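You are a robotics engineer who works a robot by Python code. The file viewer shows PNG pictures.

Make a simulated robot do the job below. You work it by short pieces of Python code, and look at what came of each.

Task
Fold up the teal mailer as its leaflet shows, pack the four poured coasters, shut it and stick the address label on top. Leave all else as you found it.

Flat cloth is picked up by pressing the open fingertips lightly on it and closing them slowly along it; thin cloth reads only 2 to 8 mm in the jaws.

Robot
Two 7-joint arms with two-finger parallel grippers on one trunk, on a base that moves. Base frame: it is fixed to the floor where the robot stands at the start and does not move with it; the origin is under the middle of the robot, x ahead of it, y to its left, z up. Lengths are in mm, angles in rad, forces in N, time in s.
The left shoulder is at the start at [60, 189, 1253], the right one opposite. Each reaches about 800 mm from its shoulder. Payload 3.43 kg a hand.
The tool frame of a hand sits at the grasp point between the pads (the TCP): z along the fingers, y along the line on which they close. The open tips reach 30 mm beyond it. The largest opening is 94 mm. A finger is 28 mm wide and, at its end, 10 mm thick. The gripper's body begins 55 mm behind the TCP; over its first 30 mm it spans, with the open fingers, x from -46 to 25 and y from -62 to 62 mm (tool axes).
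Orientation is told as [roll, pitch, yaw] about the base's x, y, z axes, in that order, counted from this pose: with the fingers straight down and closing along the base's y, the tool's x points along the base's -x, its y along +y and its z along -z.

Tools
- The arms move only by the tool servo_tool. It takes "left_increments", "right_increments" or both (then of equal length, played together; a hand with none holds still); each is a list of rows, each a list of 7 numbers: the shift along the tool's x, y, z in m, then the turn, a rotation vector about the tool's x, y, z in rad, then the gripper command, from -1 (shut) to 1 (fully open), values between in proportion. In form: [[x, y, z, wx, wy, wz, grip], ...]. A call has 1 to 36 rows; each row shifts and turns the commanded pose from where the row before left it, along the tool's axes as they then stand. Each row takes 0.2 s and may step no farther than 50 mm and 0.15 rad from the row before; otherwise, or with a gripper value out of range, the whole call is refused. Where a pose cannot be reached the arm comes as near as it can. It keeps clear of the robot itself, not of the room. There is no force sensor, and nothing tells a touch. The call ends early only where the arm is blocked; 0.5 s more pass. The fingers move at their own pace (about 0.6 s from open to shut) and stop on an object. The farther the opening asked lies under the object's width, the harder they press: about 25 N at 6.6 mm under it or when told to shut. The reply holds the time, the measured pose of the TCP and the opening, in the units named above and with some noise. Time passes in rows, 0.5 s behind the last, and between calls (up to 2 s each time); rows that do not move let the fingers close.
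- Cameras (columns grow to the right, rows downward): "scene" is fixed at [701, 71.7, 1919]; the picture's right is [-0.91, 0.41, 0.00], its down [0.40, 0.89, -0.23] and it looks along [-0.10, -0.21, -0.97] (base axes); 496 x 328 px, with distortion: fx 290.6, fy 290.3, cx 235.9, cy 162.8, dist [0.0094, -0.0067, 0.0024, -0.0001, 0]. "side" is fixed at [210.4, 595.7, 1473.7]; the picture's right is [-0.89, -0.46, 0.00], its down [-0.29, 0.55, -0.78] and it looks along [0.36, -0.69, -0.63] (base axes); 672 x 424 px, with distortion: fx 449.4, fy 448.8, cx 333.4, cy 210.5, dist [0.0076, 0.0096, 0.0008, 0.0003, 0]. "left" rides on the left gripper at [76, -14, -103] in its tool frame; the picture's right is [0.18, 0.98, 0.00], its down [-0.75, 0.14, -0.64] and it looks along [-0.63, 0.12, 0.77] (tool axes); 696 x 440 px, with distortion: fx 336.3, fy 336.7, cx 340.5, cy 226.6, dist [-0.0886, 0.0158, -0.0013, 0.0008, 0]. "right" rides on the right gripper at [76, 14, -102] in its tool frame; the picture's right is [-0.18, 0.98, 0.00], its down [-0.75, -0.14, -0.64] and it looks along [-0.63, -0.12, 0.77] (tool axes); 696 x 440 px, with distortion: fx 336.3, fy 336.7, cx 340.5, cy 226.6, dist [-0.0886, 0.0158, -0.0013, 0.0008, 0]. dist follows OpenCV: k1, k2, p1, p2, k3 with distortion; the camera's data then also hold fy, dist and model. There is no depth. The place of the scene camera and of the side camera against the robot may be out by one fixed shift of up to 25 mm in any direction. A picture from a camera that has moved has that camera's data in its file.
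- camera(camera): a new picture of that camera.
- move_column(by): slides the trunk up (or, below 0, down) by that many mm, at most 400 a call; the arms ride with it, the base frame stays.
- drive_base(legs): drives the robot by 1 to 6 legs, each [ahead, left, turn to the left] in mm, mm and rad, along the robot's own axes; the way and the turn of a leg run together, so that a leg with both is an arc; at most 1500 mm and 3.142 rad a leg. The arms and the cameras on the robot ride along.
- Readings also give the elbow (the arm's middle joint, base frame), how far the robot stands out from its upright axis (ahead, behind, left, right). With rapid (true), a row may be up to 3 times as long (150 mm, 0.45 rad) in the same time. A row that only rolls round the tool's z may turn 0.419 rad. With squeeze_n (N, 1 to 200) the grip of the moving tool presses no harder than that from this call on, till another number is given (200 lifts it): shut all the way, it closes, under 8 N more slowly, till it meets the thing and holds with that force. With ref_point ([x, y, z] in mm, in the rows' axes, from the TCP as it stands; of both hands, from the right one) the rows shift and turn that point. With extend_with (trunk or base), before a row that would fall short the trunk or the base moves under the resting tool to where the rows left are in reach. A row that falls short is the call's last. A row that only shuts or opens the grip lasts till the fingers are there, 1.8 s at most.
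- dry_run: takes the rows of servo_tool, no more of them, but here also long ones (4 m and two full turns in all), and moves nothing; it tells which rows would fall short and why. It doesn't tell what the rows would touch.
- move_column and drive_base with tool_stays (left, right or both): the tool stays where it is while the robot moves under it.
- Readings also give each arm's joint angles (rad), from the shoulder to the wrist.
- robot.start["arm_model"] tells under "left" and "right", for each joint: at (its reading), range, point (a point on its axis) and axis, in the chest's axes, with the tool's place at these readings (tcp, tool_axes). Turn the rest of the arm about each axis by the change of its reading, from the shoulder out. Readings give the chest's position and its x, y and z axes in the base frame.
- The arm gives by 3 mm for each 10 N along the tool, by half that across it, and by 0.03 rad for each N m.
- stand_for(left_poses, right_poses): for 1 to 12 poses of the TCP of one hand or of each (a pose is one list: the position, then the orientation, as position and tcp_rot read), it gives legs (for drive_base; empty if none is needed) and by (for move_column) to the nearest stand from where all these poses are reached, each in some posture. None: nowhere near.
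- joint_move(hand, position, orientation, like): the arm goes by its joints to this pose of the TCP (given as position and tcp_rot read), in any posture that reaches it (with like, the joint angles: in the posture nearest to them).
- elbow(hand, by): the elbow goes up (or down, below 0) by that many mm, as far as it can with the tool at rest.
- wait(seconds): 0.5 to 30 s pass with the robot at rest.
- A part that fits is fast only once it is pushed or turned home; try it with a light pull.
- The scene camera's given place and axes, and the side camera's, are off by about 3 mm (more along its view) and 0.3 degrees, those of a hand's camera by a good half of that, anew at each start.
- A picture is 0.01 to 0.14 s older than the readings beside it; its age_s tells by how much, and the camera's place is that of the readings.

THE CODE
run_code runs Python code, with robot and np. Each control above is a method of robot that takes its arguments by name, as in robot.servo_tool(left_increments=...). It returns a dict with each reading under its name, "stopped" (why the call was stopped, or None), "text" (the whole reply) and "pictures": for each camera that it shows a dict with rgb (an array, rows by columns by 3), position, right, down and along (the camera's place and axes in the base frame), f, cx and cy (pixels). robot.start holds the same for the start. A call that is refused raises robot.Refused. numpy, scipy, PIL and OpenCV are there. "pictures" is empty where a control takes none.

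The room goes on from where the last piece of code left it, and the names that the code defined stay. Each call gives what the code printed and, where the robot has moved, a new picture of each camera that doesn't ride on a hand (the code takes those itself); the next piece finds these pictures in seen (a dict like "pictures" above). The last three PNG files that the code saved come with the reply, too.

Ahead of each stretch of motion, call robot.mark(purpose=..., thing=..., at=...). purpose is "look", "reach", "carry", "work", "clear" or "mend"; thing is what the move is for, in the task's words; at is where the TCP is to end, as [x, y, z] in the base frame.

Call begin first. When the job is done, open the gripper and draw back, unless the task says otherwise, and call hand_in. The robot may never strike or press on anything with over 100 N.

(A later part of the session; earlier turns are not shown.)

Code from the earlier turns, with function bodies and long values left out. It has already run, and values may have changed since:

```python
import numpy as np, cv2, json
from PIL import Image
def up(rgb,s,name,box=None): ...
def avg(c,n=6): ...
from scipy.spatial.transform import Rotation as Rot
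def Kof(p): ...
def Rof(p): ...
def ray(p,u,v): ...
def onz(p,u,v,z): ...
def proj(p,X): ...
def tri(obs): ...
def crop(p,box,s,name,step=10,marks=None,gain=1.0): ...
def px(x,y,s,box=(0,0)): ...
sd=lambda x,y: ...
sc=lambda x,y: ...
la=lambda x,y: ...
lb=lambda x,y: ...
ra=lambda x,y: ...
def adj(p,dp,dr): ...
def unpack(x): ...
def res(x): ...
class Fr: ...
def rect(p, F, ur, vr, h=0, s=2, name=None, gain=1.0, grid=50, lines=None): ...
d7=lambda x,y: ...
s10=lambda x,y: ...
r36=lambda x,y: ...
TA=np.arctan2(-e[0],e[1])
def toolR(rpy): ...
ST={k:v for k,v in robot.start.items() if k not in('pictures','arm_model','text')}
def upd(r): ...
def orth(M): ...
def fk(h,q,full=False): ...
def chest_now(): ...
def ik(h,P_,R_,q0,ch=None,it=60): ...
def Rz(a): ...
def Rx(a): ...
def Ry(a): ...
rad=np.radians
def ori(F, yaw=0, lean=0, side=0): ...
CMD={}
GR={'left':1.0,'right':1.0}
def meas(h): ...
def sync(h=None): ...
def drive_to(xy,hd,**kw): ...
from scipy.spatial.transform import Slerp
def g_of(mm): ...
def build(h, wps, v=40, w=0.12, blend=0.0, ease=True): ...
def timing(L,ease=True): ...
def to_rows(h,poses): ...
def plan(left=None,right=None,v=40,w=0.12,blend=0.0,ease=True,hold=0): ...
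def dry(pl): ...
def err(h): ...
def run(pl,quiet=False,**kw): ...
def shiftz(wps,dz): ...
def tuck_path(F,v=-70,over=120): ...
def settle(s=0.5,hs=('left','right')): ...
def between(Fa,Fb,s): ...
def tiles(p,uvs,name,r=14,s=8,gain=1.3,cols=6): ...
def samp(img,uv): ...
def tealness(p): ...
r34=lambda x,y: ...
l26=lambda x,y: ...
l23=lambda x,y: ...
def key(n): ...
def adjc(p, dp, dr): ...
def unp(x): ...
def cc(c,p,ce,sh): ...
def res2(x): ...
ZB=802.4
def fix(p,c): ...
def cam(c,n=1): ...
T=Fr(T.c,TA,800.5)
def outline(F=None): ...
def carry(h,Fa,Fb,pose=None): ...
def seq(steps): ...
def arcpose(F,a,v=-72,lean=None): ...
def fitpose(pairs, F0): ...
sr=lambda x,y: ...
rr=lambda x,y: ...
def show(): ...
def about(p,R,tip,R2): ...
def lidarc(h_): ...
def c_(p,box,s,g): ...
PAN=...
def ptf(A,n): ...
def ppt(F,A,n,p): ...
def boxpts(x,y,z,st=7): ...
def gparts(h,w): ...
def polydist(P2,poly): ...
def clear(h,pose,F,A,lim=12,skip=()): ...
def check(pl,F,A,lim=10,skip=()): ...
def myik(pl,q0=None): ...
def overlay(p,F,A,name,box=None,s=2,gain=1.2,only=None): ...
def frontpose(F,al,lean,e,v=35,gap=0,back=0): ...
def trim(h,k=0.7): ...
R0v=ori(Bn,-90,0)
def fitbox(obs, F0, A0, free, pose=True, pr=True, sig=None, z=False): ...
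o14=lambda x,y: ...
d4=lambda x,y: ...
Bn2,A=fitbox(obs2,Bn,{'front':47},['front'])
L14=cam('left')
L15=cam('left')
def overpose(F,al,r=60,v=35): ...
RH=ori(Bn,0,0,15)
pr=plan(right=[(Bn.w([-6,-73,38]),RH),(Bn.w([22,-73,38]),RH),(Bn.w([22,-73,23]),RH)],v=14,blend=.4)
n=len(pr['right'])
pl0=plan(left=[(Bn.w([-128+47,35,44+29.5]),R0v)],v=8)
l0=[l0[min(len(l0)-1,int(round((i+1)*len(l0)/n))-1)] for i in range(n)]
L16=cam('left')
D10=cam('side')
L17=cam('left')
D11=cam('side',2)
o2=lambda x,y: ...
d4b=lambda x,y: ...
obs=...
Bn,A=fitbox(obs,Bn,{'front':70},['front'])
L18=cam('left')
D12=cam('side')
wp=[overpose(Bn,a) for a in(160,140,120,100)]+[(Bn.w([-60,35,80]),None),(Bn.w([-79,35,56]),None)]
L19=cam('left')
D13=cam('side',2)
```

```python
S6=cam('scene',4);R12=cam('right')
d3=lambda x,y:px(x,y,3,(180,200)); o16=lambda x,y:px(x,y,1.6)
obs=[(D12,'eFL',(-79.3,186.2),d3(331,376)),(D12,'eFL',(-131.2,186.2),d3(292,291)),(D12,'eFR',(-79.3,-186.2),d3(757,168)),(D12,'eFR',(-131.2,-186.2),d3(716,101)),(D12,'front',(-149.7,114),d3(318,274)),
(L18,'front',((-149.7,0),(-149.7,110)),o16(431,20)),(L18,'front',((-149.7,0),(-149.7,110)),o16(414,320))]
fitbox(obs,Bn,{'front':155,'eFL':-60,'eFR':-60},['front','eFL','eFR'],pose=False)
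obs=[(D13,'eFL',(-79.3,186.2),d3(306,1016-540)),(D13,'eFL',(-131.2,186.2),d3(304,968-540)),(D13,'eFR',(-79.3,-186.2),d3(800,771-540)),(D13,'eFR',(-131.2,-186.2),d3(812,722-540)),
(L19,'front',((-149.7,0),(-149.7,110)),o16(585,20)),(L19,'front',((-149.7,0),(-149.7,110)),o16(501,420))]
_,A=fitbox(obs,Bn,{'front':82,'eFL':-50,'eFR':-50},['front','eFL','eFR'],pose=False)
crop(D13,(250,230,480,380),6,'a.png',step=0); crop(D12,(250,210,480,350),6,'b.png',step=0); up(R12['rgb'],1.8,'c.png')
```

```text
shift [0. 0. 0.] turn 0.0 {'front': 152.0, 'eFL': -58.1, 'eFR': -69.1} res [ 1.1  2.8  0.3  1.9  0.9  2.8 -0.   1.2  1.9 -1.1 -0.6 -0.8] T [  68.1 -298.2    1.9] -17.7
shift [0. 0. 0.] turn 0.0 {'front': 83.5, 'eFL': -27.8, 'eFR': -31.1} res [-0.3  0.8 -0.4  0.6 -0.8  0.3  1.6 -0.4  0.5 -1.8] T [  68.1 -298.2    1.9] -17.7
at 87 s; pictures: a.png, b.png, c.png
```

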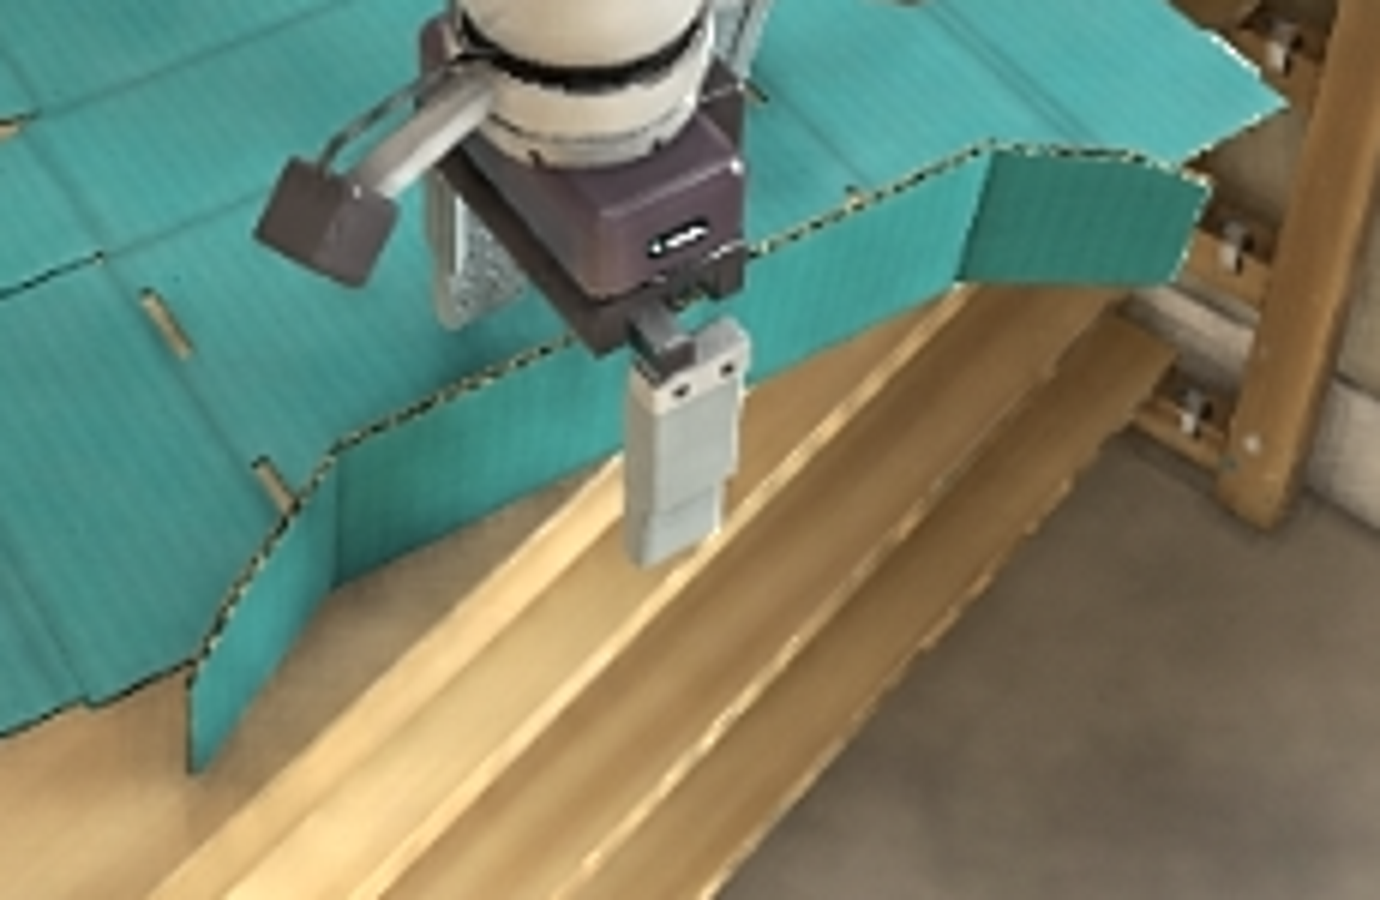

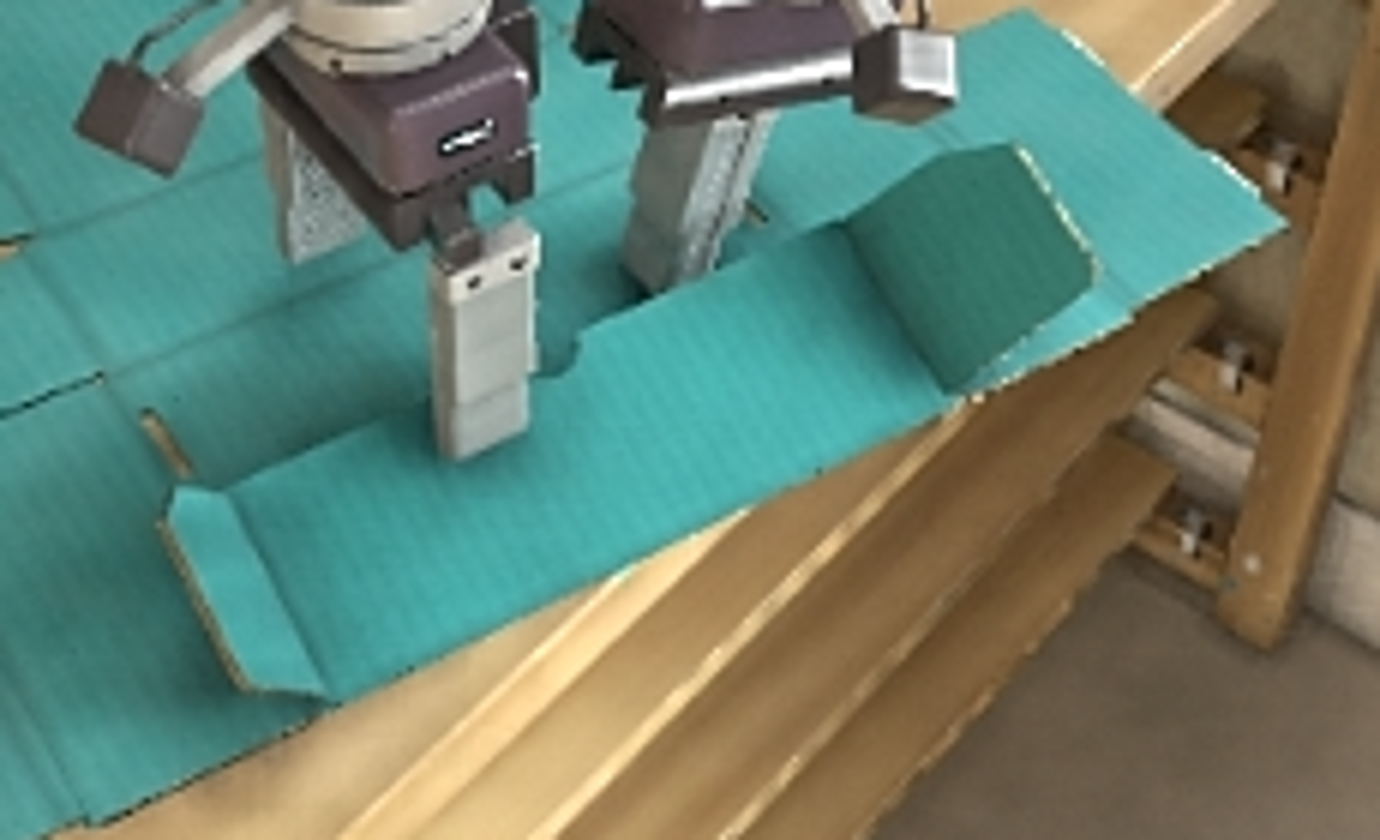

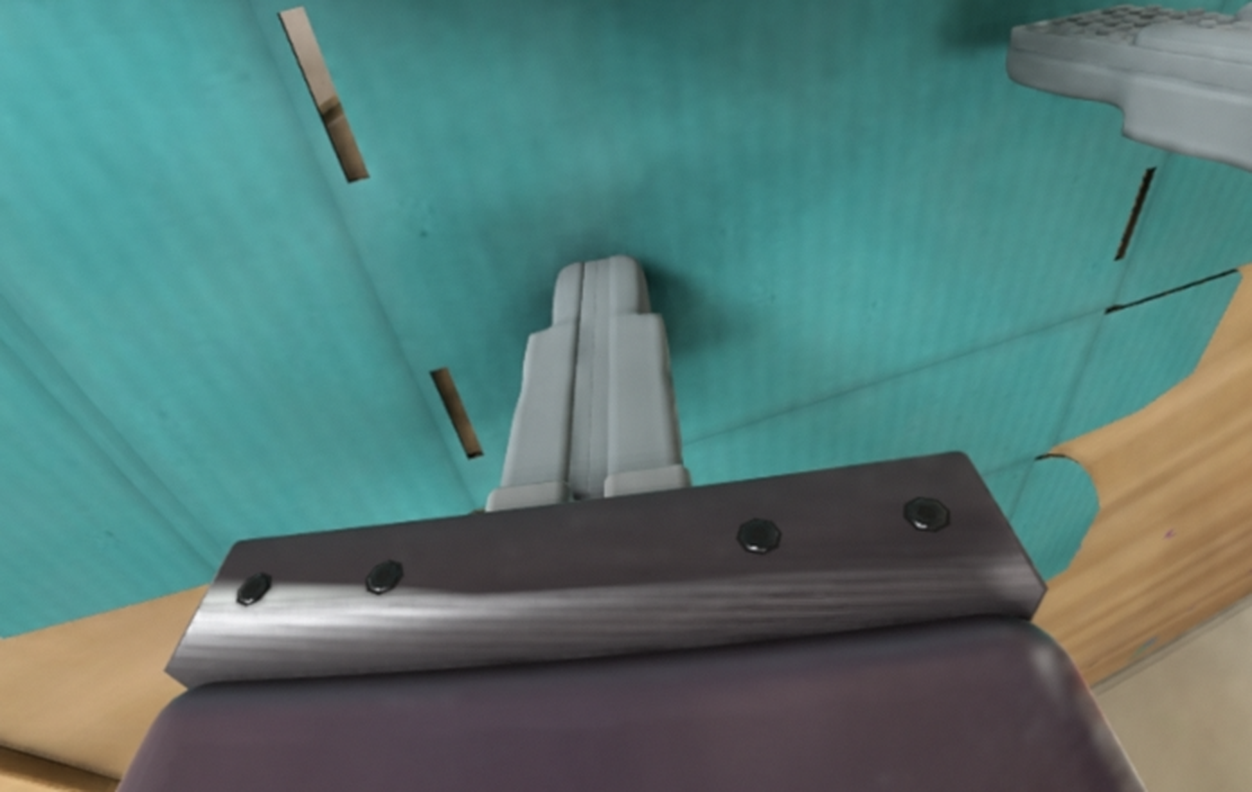

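```python
A0={'front':83.5,'eFL':-28,'eFR':-31}
def inpanel(F,A,n,p,Rl):
    R,t=ptf(A,n);return F.w(R@np.array(p,float)+t),F.R@R@Rl
def eargrip(F,A,psi=35,r=34,v=-133,back=0):
    d=np.array([-np.sin(rad(psi)),np.cos(rad(psi)),0]);e=np.array([-np.cos(rad(psi)),-np.sin(rad(psi)),0])
    return inpanel(F,A,'eBR',np.array([76.3+r,v,-.9])-d*(29.5+back),np.stack([e,np.cross(d,e),d],1))
def frontgrip(F,A,v=35,r=28):
    # fingers point from the wall's top edge to its crease; camera to the left
    z=np.array([1.,0,0]);x=np.array([0,1.,0]);return inpanel(F,A,'front',[-76.3-r-29.5,v,-.9],np.stack([x,np.cross(z,x),z],1))
F2=Fr(T.w([148,-262,0]),TA-rad(38),ZB)
for psi in(30,38,45):
    print('psi',psi)
    for th in(-4,40,90,120,130,140):
        A={**A0,'pitch':26,'back':th}
        print(' ',th,clear('right',(*eargrip(F2,A,psi),-.96),F2,A,12,skip=('eBR',)))
    A={**A0,'pitch':0,'back':70};print('  down',clear('right',(*eargrip(F2,A,psi),g_of(40)),F2,A,12,skip=('eBR',)))
    ps=[(*eargrip(F2,{**A0,'pitch':26,'back':th},psi),-1) for th in range(-4,141,8)]
    for q7 in(-2,0,2):
        q0=np.array([0.3,1.2,0.3,1.0,1.3,-1.5,q7]);q,e,a=ik('right',*ps[0][:2],q0,it=300)
        if e<1: myik({'right':ps},{'right':q});print('   start',q.round(2).tolist());break
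        else: print('   no',e,a,q.round(2).tolist())
```

```text
psi 30
  -4 {'f+/back': 11.1, 'f-/back': 11.1}
  40 {'f+/back': 11.1, 'f-/back': 11.1}
  90 {'f+/back': 11.1, 'f-/back': 11.1}
  120 {'f+/back': 11.1, 'f-/back': 11.1, 'cam/iR': 7.6}
  130 {'f+/back': 11.1, 'f+/oR': 10.3, 'f-/back': 11.1, 'body/iR': 2.6, 'cam/iR': 6.1}
  140 {'f+/back': 11.1, 'f+/oR': 6.4, 'f-/back': 11.1, 'body/sR': 8.3, 'body/iR': -0.9, 'cam/iR': 2.9}
  down {'f-/table': 11.9, 'cam/table': 6.0}
   no 22.6754313813011 0.4484834969108314 [0.15, 1.65, -0.42, 1.64, 1.48, 0.93, -1.6]
right min [-0.26, 0.78, 0.26, 0.79, -1.75, -1.63, -1.39] max [0.28, 1.65, 1.29, 1.32, -0.14, -1.01, 1.68] end [-0.26, 1.13, 1.28, 0.92, -0.14, -1.63, -1.39] maxstep 0.21 bad []
   start [0.28, 1.65, 0.26, 0.79, -1.75, -1.44, 1.68]
psi 38
  -4 {'f+/back': 9.5, 'f-/back': 9.5, 'body/dR': 7.4}
  40 {'f+/back': 9.5, 'f-/back': 9.5, 'body/dR': 7.4}
  90 {'f+/back': 9.5, 'f-/back': 9.5, 'body/dR': 7.4}
  120 {'f+/back': 9.5, 'f-/back': 9.5, 'body/dR': 7.4}
  130 {'f+/back': 9.5, 'f+/oR': 11.1, 'f-/back': 9.5, 'body/dR': 7.4, 'body/iR': 11.5}
  140 {'f+/back': 9.5, 'f+/oR': 7.1, 'f-/back': 9.5, 'body/dR': 7.4, 'body/sR': 8.1, 'body/iR': -0.9, 'cam/iR': 8.9}
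  down {'body/dR': 7.4}
   no 29.526524252662995 0.43903300970042425 [0.14, 1.64, -0.42, 1.65, 1.41, 0.93, -1.6]
right min [-0.41, 0.66, 0.12, 0.69, -1.89, -1.59, -1.36] max [0.26, 1.75, 1.34, 1.37, 0.15, -0.85, 1.83] end [-0.41, 1.08, 1.32, 0.91, 0.15, -1.59, -1.36] maxstep 0.24 bad []
   start [0.26, 1.75, 0.12, 0.69, -1.89, -1.5, 1.83]
psi 45
  -4 {'f+/back': 8.2, 'f-/back': 8.2, 'body/dR': -0.9}
  40 {'f+/back': 8.2, 'f-/back': 8.2, 'body/dR': -0.9}
  90 {'f+/back': 8.2, 'f-/back': 8.2, 'body/dR': -0.9}
  120 {'f+/back': 8.2, 'f-/back': 8.2, 'body/dR': -0.9}
  130 {'f+/back': 8.2, 'f-/back': 8.2, 'body/dR': -0.9}
  140 {'f+/back': 8.2, 'f+/oR': 7.8, 'f-/back': 8.2, 'body/dR': -0.9, 'body/sR': 9.0, 'body/iR': 2.1}
  down {'body/dR': -0.9}
   no 45.589463764169516 0.43236273221190863 [0.14, 1.38, 0.06, 1.44, 1.33, 0.93, -1.61]
   no 212.03496586514945 1.482645326100723 [0.15, 2.15, -0.36, 0.06, 2.83, -1.98, 2.0]
   no 206.29940257065766 1.4915458622130462 [0.16, 2.22, -0.42, 0.06, 2.83, -1.98, 1.98]
at 87 s; pictures: none, as the robot has not moved
```

```python
PSI=35
def lerpF(Fa,Fb,s): return Fr(Fa.c+(Fb.c-Fa.c)*s,Fa.th+(Fb.th-Fa.th)*s,Fa.c[2]+(Fb.c[2]-Fa.c[2])*s)
def sm(x): x=np.clip(x,0,1); return x*x*(3-2*x)
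F2h=Fr(F2.c,F2.th,ZB+13)
Ah={**A0,'front':73,'pitch':25,'back':-4,'lid':-2}
def state(i,n0=7,n1=24):
    s=(i-n0)/(n1-n0);k=sm(s*1.3);m=sm((s-.15)/.85)
    F=lerpF(Bn,F2,m);F=Fr(F.c,F.th,ZB+13*sm(s*3))
    return F,{**A0,'front':83.5-10.5*sm(s*3.5),'pitch':25*sm(s*1.3-.12),'back':-4*k,'lid':-2*k}
N=28
Ls=[];Fs_=[];As_=[]
for i in range(1,N+1):
    F,A=state(i);p,R=frontgrip(F,A);Ls.append((p,R,[.5,-.2,-1][i-1] if i<4 else -1.));Fs_.append(F);As_.append(A)
pre=eargrip(F2h,Ah,PSI,back=85)
qg,e,a=ik('right',*pre,[0.26,1.75,0.12,0.69,-1.89,-1.5,1.83],it=300);print(qg.round(2).tolist(),e,a)
for dz in(0,80,140):
    c,Rc_=chest_now();print(dz,ik('right',*pre,qg,(c-[0,0,dz],Rc_),it=300)[1:])
```

```text
[0.44, 1.71, 0.11, 0.7, -1.98, -1.6, 1.84] 0.013600063650801847 2.350630354771614e-05
0 (np.float64(0.013600063650801847), np.float64(2.350630354771614e-05))
80 (np.float64(0.005550485218099001), np.float64(9.527812577947544e-06))
140 (np.float64(0.00181891500478068), np.float64(3.6360270653997536e-06))
at 87 s; pictures: none, as the robot has not moved
```

```python
from scipy.interpolate import PchipInterpolator
def fkw(h,q):
    c,Rc_=chest_now();p,R=fk(h,q);return Rc_@p+c,Rc_@R
def jpath(h,qs,n=None,g=None,goal=None,v=40,w=.125):
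    # joint-space spline -> poses, blended so that it starts on CMD and ends on goal
    qs=np.array(qs,float);d=np.r_[0,np.cumsum([max(np.linalg.norm(fkw(h,b)[0]-fkw(h,a)[0])/v,np.abs(b-a).max()/.25) for a,b in zip(qs[:-1],qs[1:])])];d/=d[-1]
    f=PchipInterpolator(d,qs);s=np.linspace(0,1,200);PR=[fkw(h,f(x)) for x in s]
    a=(CMD[h][0]-PR[0][0],Rot.from_matrix(CMD[h][1]@PR[0][1].T).as_rotvec());b=(goal[0]-PR[-1][0],Rot.from_matrix(goal[1]@PR[-1][1].T).as_rotvec()) if goal else (np.zeros(3),np.zeros(3))
    PR=[(p+a[0]*(1-x)+b[0]*x,Rot.from_rotvec(a[1]*(1-x)+b[1]*x).as_matrix()@R) for (p,R),x in zip(PR,s)]
    c=np.r_[0,np.cumsum([max(np.linalg.norm(q[0]-p[0])/v,Rot.from_matrix(p[1].T@q[1]).magnitude()/w,np.abs(f(y)-f(x)).max()/.28) for p,q,x,y in zip(PR[:-1],PR[1:],s[:-1],s[1:])])]
    ss=timing(c[-1] if n is None else n-1);print('rows needed',round(c[-1],1))
    Pm=np.array([p for p,R in PR]);sl=Slerp(c/c[-1],Rot.from_matrix([R for p,R in PR]));g0=GR[h];g=g0 if g is None else g
    return [(np.array([np.interp(x,c/c[-1],Pm[:,k]) for k in range(3)]),sl(min(x,1)).as_matrix(),g0+(g-g0)*sm(x*2-.6)) for x in ss]
q0=np.array(ST['right_joint angles'])
q1,e,a=ik('right',Bn.w([22,-85,95]),ori(Bn,0,0,12),q0);print(q1.round(2).tolist())
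q2,e,a=ik('right',T.w([75,-500,190]),ori(T,10,12,0),[0,.9,.4,1.5,0,0,0]);print(q2.round(2).tolist(),e)
q3=(q2+qg)/2;q3[0]=.33;q3[1]-=.12;print(T.l(fkw('right',q3)[0]))
Rs=jpath('right',[q0,q1,q2,q3,qg],n=N,g=g_of(60),goal=pre)
pl={'left':Ls,'right':Rs}
check({'right':Rs},Fs_,As_,20);check({'left':Ls},Fs_,As_,8,skip=('front',));myik(pl);dry(pl)
print([T.l(p[0]).round().tolist() for p in Rs[::3]])
print('blank',[ (k,T.l(ppt(F2h,Ah,k,PAN[k][3])).min(0),T.l(ppt(F2h,Ah,k,PAN[k][3])).max(0)) for k in('iL','eFL','tuck','iR')])
```

```text
[-0.27, 0.92, 0.41, 1.55, 0.88, 0.22, -0.29]
[-0.08, 0.58, 0.45, 1.78, -0.18, 0.12, 0.08] 0.0034096050935629105
[ 295.1 -614.5  247.7]
rows needed 24.8
right 0 {'f+/floor': 12.5, 'f+/table': 14.4, 'f-/floor': 10.0, 'f-/table': 11.9}
right 22 {'f-/dR': 11.0}
right 23 {'f-/dR': 7.2}
right 24 {'f-/dR': 13.7}
right 27 {'body/label': 14.7}
left min [-0.26, 0.69, 0.77, 1.38, -0.88, -0.79, -1.68] max [0.24, 0.94, 0.99, 1.64, -0.06, -0.09, -1.5] end [0.24, 0.94, 0.84, 1.38, -0.88, -0.75, -1.59] maxstep 0.12 bad []
right min [-0.27, 0.61, -0.01, 0.8, -1.99, -1.59, -0.47] max [0.44, 1.76, 0.58, 1.96, 1.08, 0.23, 1.83] end [0.44, 1.76, -0.01, 0.8, -1.99, -1.59, 1.83] maxstep 0.36 bad []
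28 rows; dry: every row is in reach
[[67.0, -375.0, 43.0], [53.0, -419.0, 127.0], [70.0, -486.0, 182.0], [150.0, -552.0, 196.0], [234.0, -594.0, 220.0], [290.0, -617.0, 244.0], [289.0, -597.0, 233.0], [247.0, -572.0, 192.0], [187.0, -550.0, 148.0], [131.0, -536.0, 114.0]]
blank [('iL', array([ 211.8, -143. ,   16.5]), array([357.5,  -7.3,  77.8])), ('eFL', array([ 120.5, -124. ,   -5.6]), array([175.9, -36.8,  67.8])), ('tuck', array([ 298.3, -537.9,  153.7]), array([ 463.8, -348.3,  175.3])), ('iR', array([ -72.8, -507.9,   16.5]), array([  73. , -372.2,   77.8]))]
at 87 s; pictures: scene, side
```

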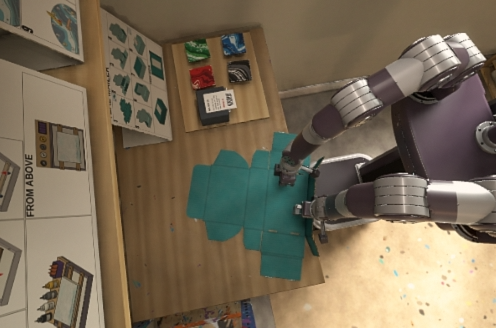

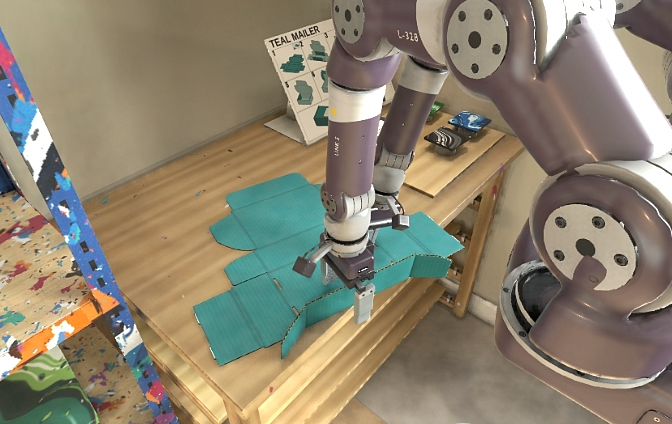

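```python
F2=Fr(T.w([148,-252,0]),TA-rad(38),ZB);F2h=Fr(F2.c,F2.th,ZB+14);Ah['pitch']=27
def state(i,n0=6,n1=22):
    s=(i-n0)/(n1-n0);k=sm(s*1.3);m=sm((s-.15)/.85)
    F=lerpF(Bn,F2,m);F=Fr(F.c,F.th,ZB+14*sm(s*3))
    return F,{**A0,'front':83.5-10.5*sm(s*3.5),'pitch':27*sm(s*1.3-.12),'back':-4*k,'lid':-2*k}
N=25;Ls=[];Fs_=[];As_=[]
for i in range(1,N+1):
    F,A=state(i);p,R=frontgrip(F,A);Ls.append((p,R,[.4,-.3,-1][i-1] if i<4 else -1.));Fs_.append(F);As_.append(A)
pre=eargrip(F2h,Ah,PSI,back=85);qg,e,a=ik('right',*pre,qg,it=300)
qm=(q2+qg)/2;q3,e,a=ik('right',T.w([120,-585,195]),fkw('right',qm)[1],qm,it=200);print(q3.round(2).tolist(),e)
Rs=jpath('right',[q0,q1,q2,q3,qg],n=N,g=g_of(60),goal=pre)
pl={'left':Ls,'right':Rs}
check({'right':Rs},Fs_,As_,20);myik(pl);r=dry(pl)
print([T.l(p[0]).round().tolist() for p in Rs[::3]], max(np.linalg.norm(x[3:6]) for h in pl for x in to_rows(h,pl[h])))
```

```text
[0.46, 0.77, 0.54, 1.7, -1.13, -0.93, 0.59] 0.0003290064098337934
rows needed 22.6
right 0 {'f+/floor': 13.0, 'f+/table': 14.9, 'f-/floor': 10.5, 'f-/table': 12.4}
left min [-0.26, 0.68, 0.77, 1.37, -0.93, -0.83, -1.69] max [0.29, 0.95, 1.0, 1.65, -0.06, -0.09, -1.5] end [0.29, 0.95, 0.85, 1.37, -0.93, -0.79, -1.6] maxstep 0.13 bad []
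right min [-0.27, 0.58, 0.06, 0.9, -1.97, -1.54, -0.47] max [0.46, 1.64, 0.58, 1.96, 1.08, 0.23, 1.74] end [0.42, 1.64, 0.06, 0.9, -1.97, -1.54, 1.74] maxstep 0.37 bad []
25 rows; dry: every row is in reach
[[67.0, -375.0, 44.0], [55.0, -420.0, 134.0], [74.0, -493.0, 186.0], [115.0, -579.0, 180.0], [127.0, -606.0, 187.0], [117.0, -570.0, 194.0], [119.0, -535.0, 193.0], [128.0, -525.0, 169.0], [128.0, -524.0, 123.0]] 0.11783477135500053
at 87 s; pictures: scene, side
```

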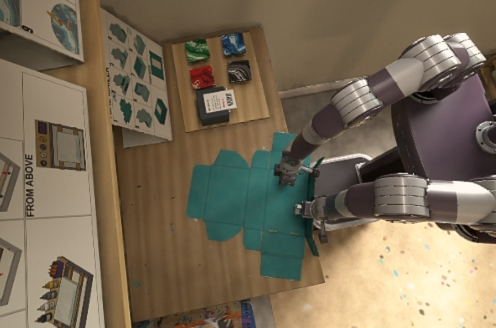

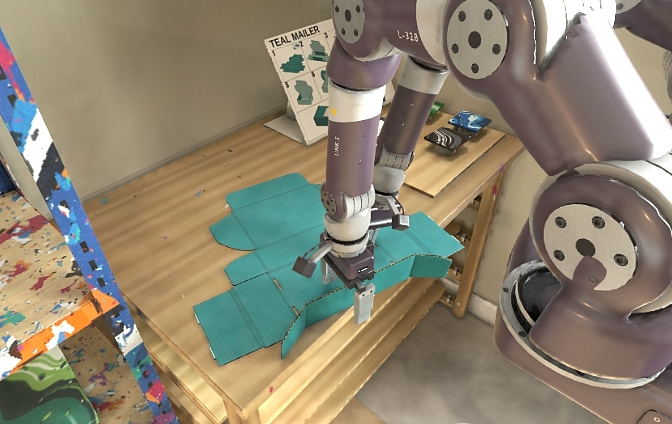

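```python
robot.mark(purpose='carry',thing='teal mailer (tip it up by the front wall to get at the back wall)',at=Ls[-1][0].tolist())
run({h:pl[h][:22] for h in pl},quiet=True,squeeze_n=200);upd(robot.wait(seconds=.5));show()
D14=cam('side',2);S7=cam('scene',3);R13=cam('right');L20=cam('left')
overlay(D14,F2h,Ah,'a.png',box=(130,100,480,380),s=3.6);overlay(R13,F2h,Ah,'b.png',s=1.8);
```

```text
left pos [529.7 190.8 856.4] err [ 1.9 -1.4 -0.7] [ 3.7  1.7 -1.6] open 7.2 q [0.288, 1.016, 0.73, 1.463, -0.901, -0.808, -1.637]
right pos [ 487.7 -180.2  970.1] err [-1.9  1.4  0.9] [ 3.5 -2.   1.4] open 59.7 q [0.445, 1.415, 0.035, 1.403, -1.751, -1.415, 1.293]
chest [35.8, 118.0, 1254.1] [0.0002, -0.0062, 1.0] [-824.0, 166.0]
at 93 s; pictures: scene, side, a.png, b.png
```

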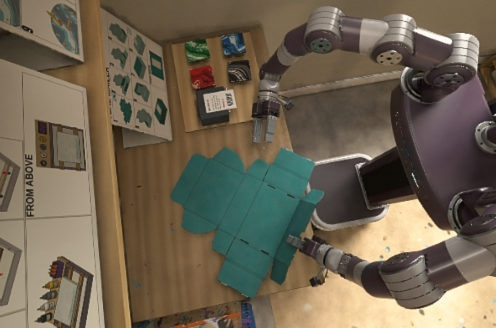

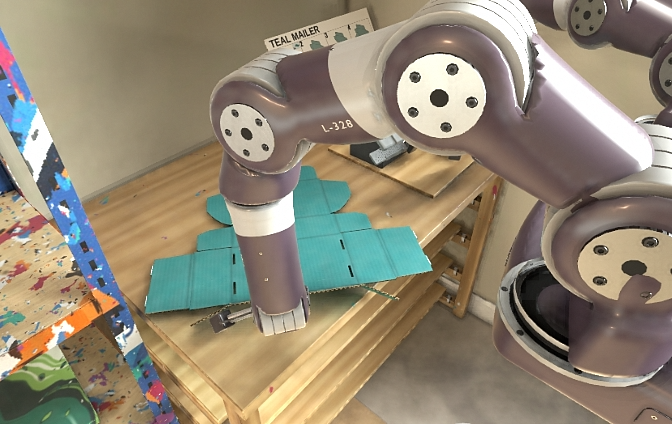

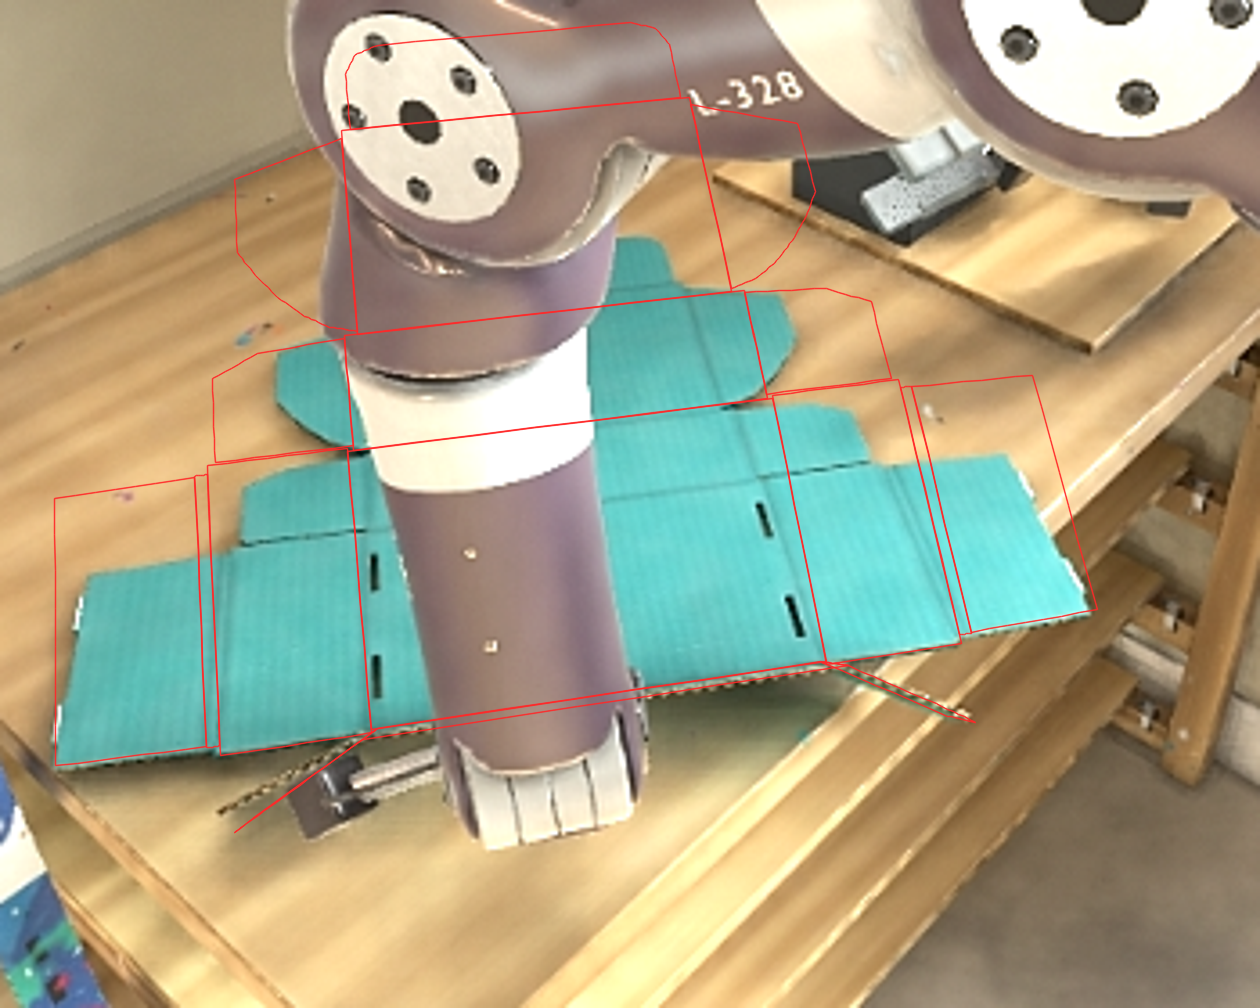

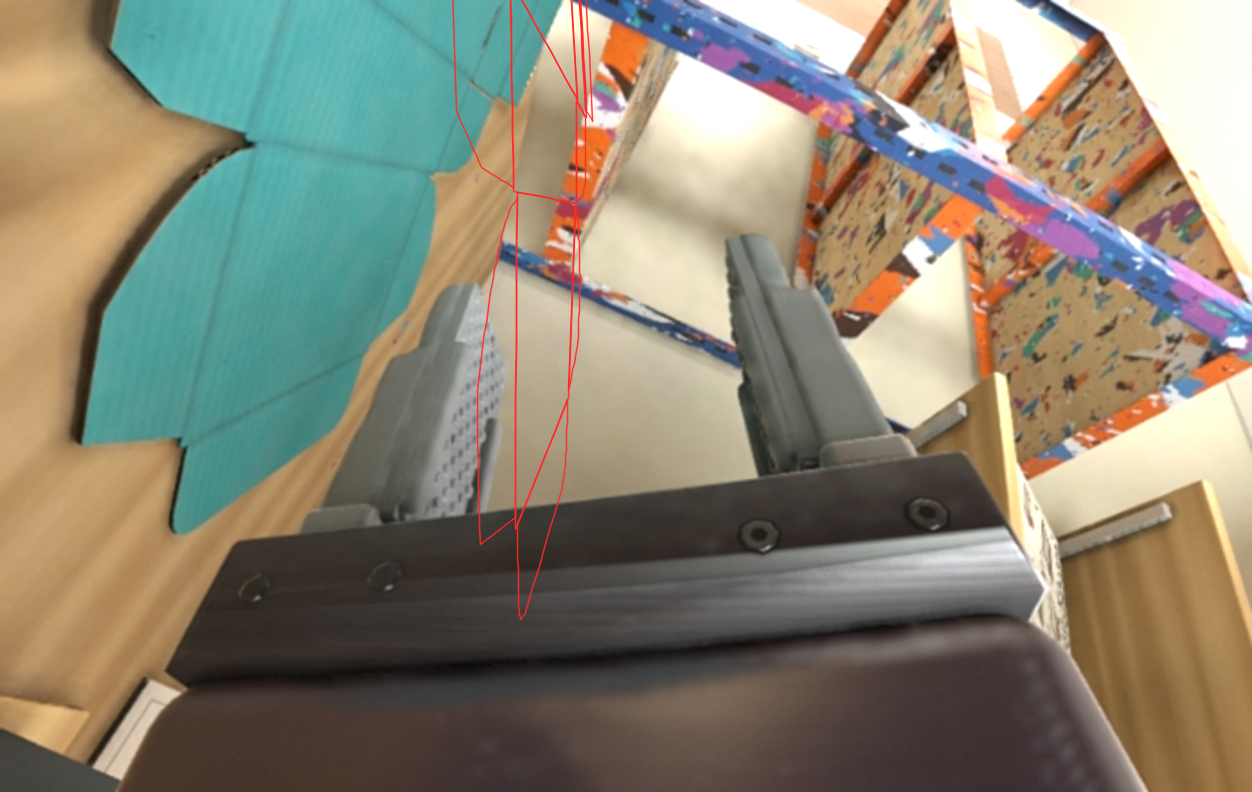

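```python
d36=lambda x,y:px(x,y,3.6,(130,100)); o18=lambda x,y:px(x,y,1.8)
obs=[(D14,'floor',(40.4,111.7),d36(375,571)),(D14,'floor',(-40.4,111.7),d36(377,676)),(D14,'floor',(40.4,-111.7),d36(765,519)),(D14,'floor',(-40.4,-111.7),d36(795,616)),
(D14,'iL',(70.5,267.7),d36(88,576)),(D14,'iL',(-70.5,267.7),d36(56,766)),(D14,'iR',(70.5,-267.7),d36(1005,454)),(D14,'iR',(-70.5,-267.7),d36(1091,612)),
(R13,'eBR',(131.2,-186.2),o18(113,48)),(R13,'lid',(150.6,-107),o18(255,146)),(R13,'dR',(268,-170.3),o18(82,443)),(R13,'dR',(214.5,-170.3),o18(104,313)),(R13,'lid',(297.3,-107),o18(183,443)),(R13,'lid',(150.6,107),o18(432,175)),(D14,'dR',(268,-170.3),d36(779,294))]
Fq,Aq=fitbox(obs,F2h,{'pitch':0,'front':47},['pitch','back','lid'],z=True)
print(Aq,Fq.c[2]-ZB)
overlay(L20,Fq,Aq,'a.png',s=2,gain=1.5);rect(S7,Fq,(-200,400),(-320,320),h=10,s=1.5,name='b.png',gain=1.3,lines=outline());
```

```text
shift [0.4 2.1 0.1] turn 0.0 {'pitch': -2.4, 'back': 1.2, 'lid': -0.2} res [-0.4  0.4 -0.3  0.   0.   0.   0.4 -0.3  0.2 -0.1 -1.   0.5  0.3 -0.2  0.1  0.  -0.4  0.9  2.5 -0.5 -0.2 -0.2 -0.4 -0.8  0.3  2.  -0.2  0.   0.2  0.2] T [ 149.6 -250.6   16. ] -38.0
{'pitch': np.float64(-2.381367653419142), 'front': 47, 'back': np.float64(1.2201499635600537), 'lid': np.float64(-0.22565911926099527)} 14.06695659104264
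at 93 s; pictures: a.png, b.png
```

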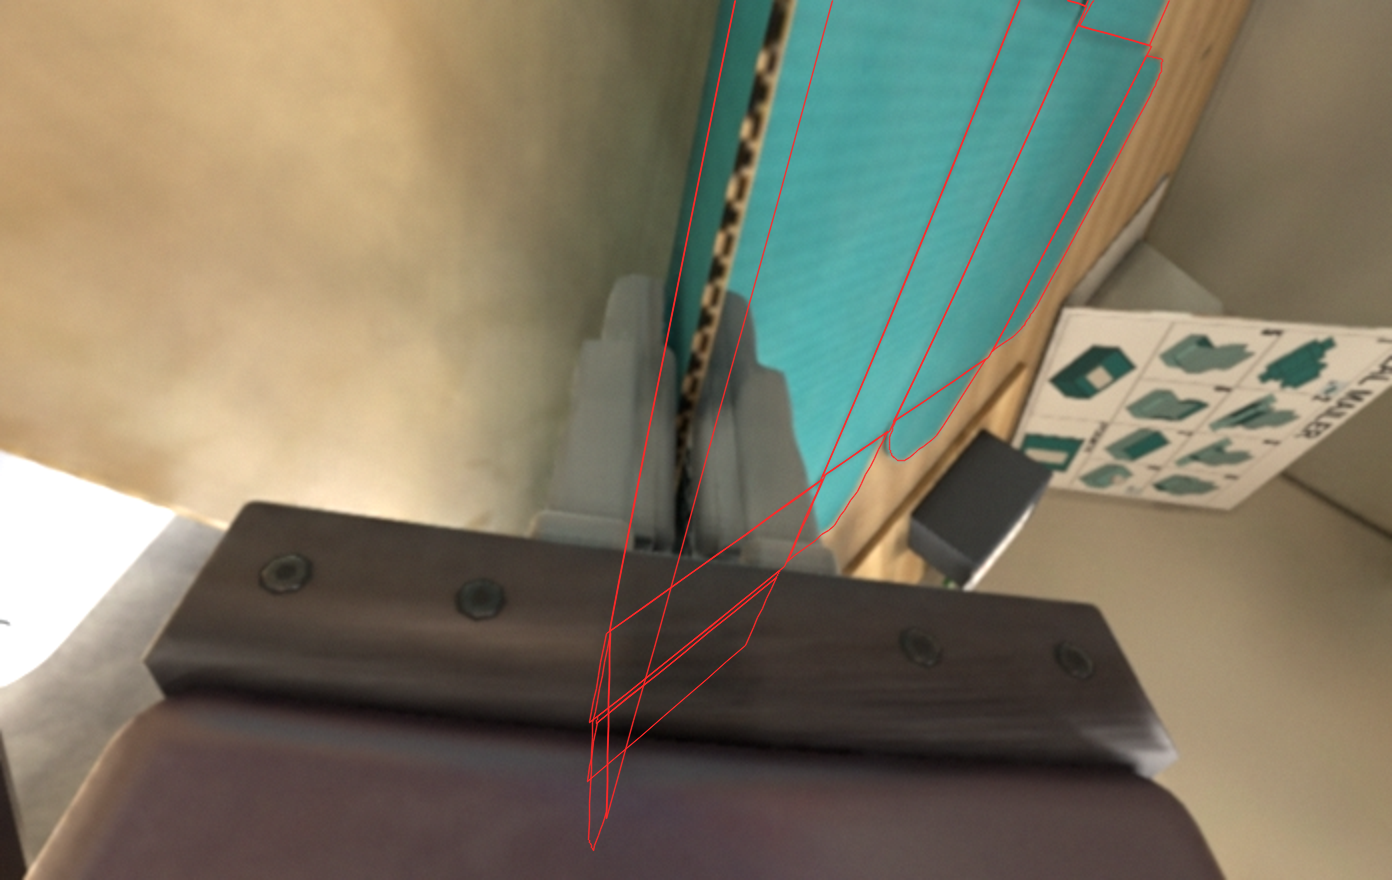

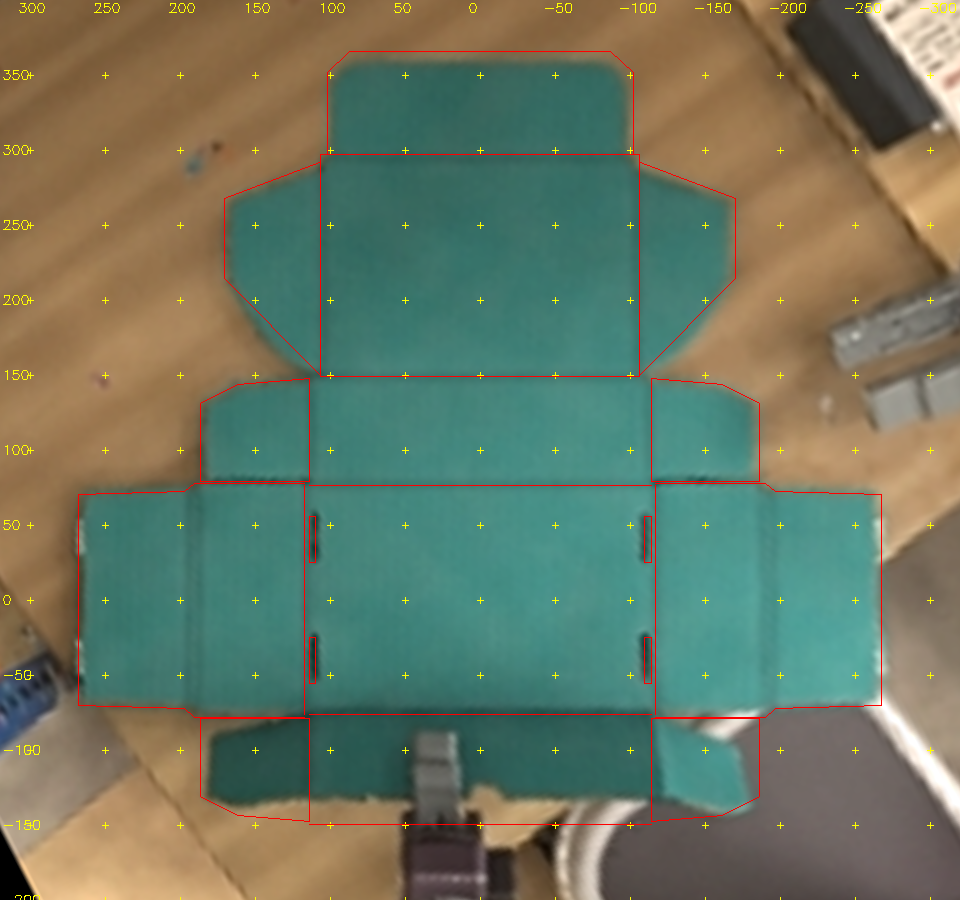

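```python
class Fg(Fr):
    def __init__(s,F,roll=0,lift=0):
        piv=np.array([0,117.,0]);s.R=F.R@Rx(-rad(roll));s.th=F.th;s.c=F.w(piv+[0,0,lift])-s.R@piv
F3=Fr(T.w([112,-256,0]),TA-rad(38),ZB)
PSI=32
def st3(roll,lift,back,front=70,pitch=None,F=None):
    return Fg(F or F3,roll,lift),{**A0,'front':front,'pitch':-2.5*lift/22 if pitch is None else pitch,'back':back,'lid':-8*np.sin(rad(min(back,90)*2)),'oL':max(0,roll-lift/2.6),'dL':roll*.9*(back<20),'eBL':roll*.4*(back<20)}
F,A=st3(19,22,1)
print('lowest',{k:round(float(ppt(F,A,k,PAN[k][3])[:,2].min()-ZB),1) for k in PAN})
for bk in(75,50,25,0): print(bk,clear('right',(*eargrip(F,A,PSI,back=bk),g_of(56)),F,A,18))
print('left',clear('left',(*frontgrip(F,A),-.9),F,A,18,skip=('front',)))
q=np.array(ST['right_joint angles']);q,e,a=ik('right',*eargrip(F,A,PSI,back=75),q,it=300);print(q.round(2).tolist(),e,a)
SEQ=[(19,22,1),(19,21,8),(18,19,16),(15.5,16,24),(12,12,32),(8.5,8,40),(5,4,48),(2,1,56),(0,0,64)]+[(0,0,b) for b in range(72,141,8)]
ps=[]
for s in SEQ:
    F,A=st3(*s);ps.append((*eargrip(F,A,PSI),-.9));print(s,clear('right',ps[-1],F,A,14,skip=('eBR','back')),round(float(ppt(F,A,'eBL',PAN['eBL'][3])[:,2].min()-ZB),1),round(float(ppt(F,A,'eFL',PAN['eFL'][3])[:,2].min()-ZB),1))
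myik({'right':ps},{'right':q})
```

```text
lowest {'floor': 15.7, 'front': 23.0, 'back': 14.9, 'lid': 12.9, 'tuck': 13.3, 'eFL': -4.7, 'eBL': 1.1, 'dL': 11.6, 'oL': 4.8, 'sL': 4.1, 'iL': -6.3, 'eFR': 99.9, 'eBR': 89.2, 'dR': 82.6, 'oR': 91.8, 'sR': 115.9, 'iR': 118.0}
75 {}
50 {}
25 {}
0 {'body/dR': 17.5}
left {}
[0.42, 1.63, -0.08, 1.15, -1.99, -1.47, 2.19] 0.06005581664485824 8.951117338218673e-05
(19, 22, 1) {} 1.1 -4.7
(19, 21, 8) {} 1.9 -5.8
(18, 19, 16) {} 1.4 -6.9
(15.5, 16, 24) {} -6.1 -7.7
(12, 12, 32) {} -4.4 -8.4
(8.5, 8, 40) {} -2.8 -9.1
(5, 4, 48) {} -1.0 -9.8
(2, 1, 56) {} 0.8 -9.8
(0, 0, 64) {'cam/table': 12.3} 2.7 -8.8
(0, 0, 72) {'cam/table': 13.7} 2.9 -8.8
(0, 0, 80) {} 3.0 -8.8
(0, 0, 88) {} 3.0 -8.8
(0, 0, 96) {} 3.0 -8.8
(0, 0, 104) {} 2.9 -8.8
(0, 0, 112) {'cam/iR': 13.8} 2.8 -8.8
(0, 0, 120) {'f+/oR': 13.4, 'cam/iR': 10.2} 2.6 -8.8
(0, 0, 128) {'f+/oR': 10.4, 'f+/table': 12.3, 'body/iR': 7.8, 'cam/iR': 7.9} 2.4 -8.8
(0, 0, 136) {'f+/oR': 7.1, 'f+/table': 9.0, 'body/sR': 12.8, 'body/iR': -0.2, 'cam/iR': 6.4} 2.1 -8.8
right min [-0.16, 1.31, -0.05, 1.17, -1.87, -1.59, -1.02] max [0.26, 1.65, 0.6, 1.63, -0.3, -1.05, 2.14] end [-0.16, 1.42, 0.6, 1.54, -0.3, -1.59, -1.02] maxstep 0.25 bad []
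at 93 s; pictures: none, as the robot has not moved
```

```python
F,A=st3(19,24,1,front=80);Fr3,Ar3=F,A
pl=plan(left=[(*frontgrip(F,A),-1)],right=[(eargrip(F,A,PSI,back=95)[0]+[0,0,25],eargrip(F,A,PSI)[1],g_of(56)),(*eargrip(F,A,PSI,back=78),g_of(56))],v=25,w=.075,blend=1.5)
n=len(pl['left']);ss=timing(n-1)
Fs_=[Fg(lerpF(Fr(Fq.c,Fq.th,ZB),F3,s),19*s,14+10*s) for s in ss]
check({'right':pl['right']},Fs_,Ar3,15);myik(pl);r=dry(pl)
if 'every row' in r['text']:
    robot.mark(purpose='carry',thing='teal mailer (roll its right side up by the front wall)',at=pl['left'][-1][0].tolist())
    run(pl,quiet=True);upd(robot.wait(seconds=.5));show()
    D15=cam('side',2);S8=cam('scene',3);R14=cam('right');L21=cam('left')
    overlay(D15,F,A,'a.png',box=(130,100,480,380),s=3);overlay(R14,F,A,'b.png',s=1.8);
```

```text
left min [0.14, 0.97, -0.04, 1.48, -2.51, -0.78, -1.61] max [0.28, 1.2, 0.72, 1.7, -0.92, -0.42, 0.22] end [0.14, 1.2, -0.04, 1.65, -2.51, -0.58, 0.22] maxstep 0.22 bad []
right min [0.42, 1.43, -0.07, 1.15, -2.01, -1.48, 1.35] max [0.46, 1.63, 0.02, 1.38, -1.76, -1.41, 2.2] end [0.42, 1.63, -0.07, 1.15, -2.0, -1.47, 2.19] maxstep 0.09 bad []
13 rows; dry: every row is in reach
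left pos [529.6 184.1 904.7] err [-0.4 -1.6 -2.2] [-0.5 -2.5 -1.9] open 7.2 q [0.143, 1.196, -0.023, 1.639, -2.506, -0.574, 0.209]
right pos [ 475.1 -177.5  928. ] err [-2.1 -0.1  0.8] [-1.6 -0.4  1.4] open 56.1 q [0.426, 1.606, -0.051, 1.15, -1.997, -1.466, 2.182]
chest [36.0, 117.8, 1254.1] [0.0004, -0.0064, 1.0] [-824.0, 166.0]
at 97 s; pictures: scene, side, a.png, b.png
```

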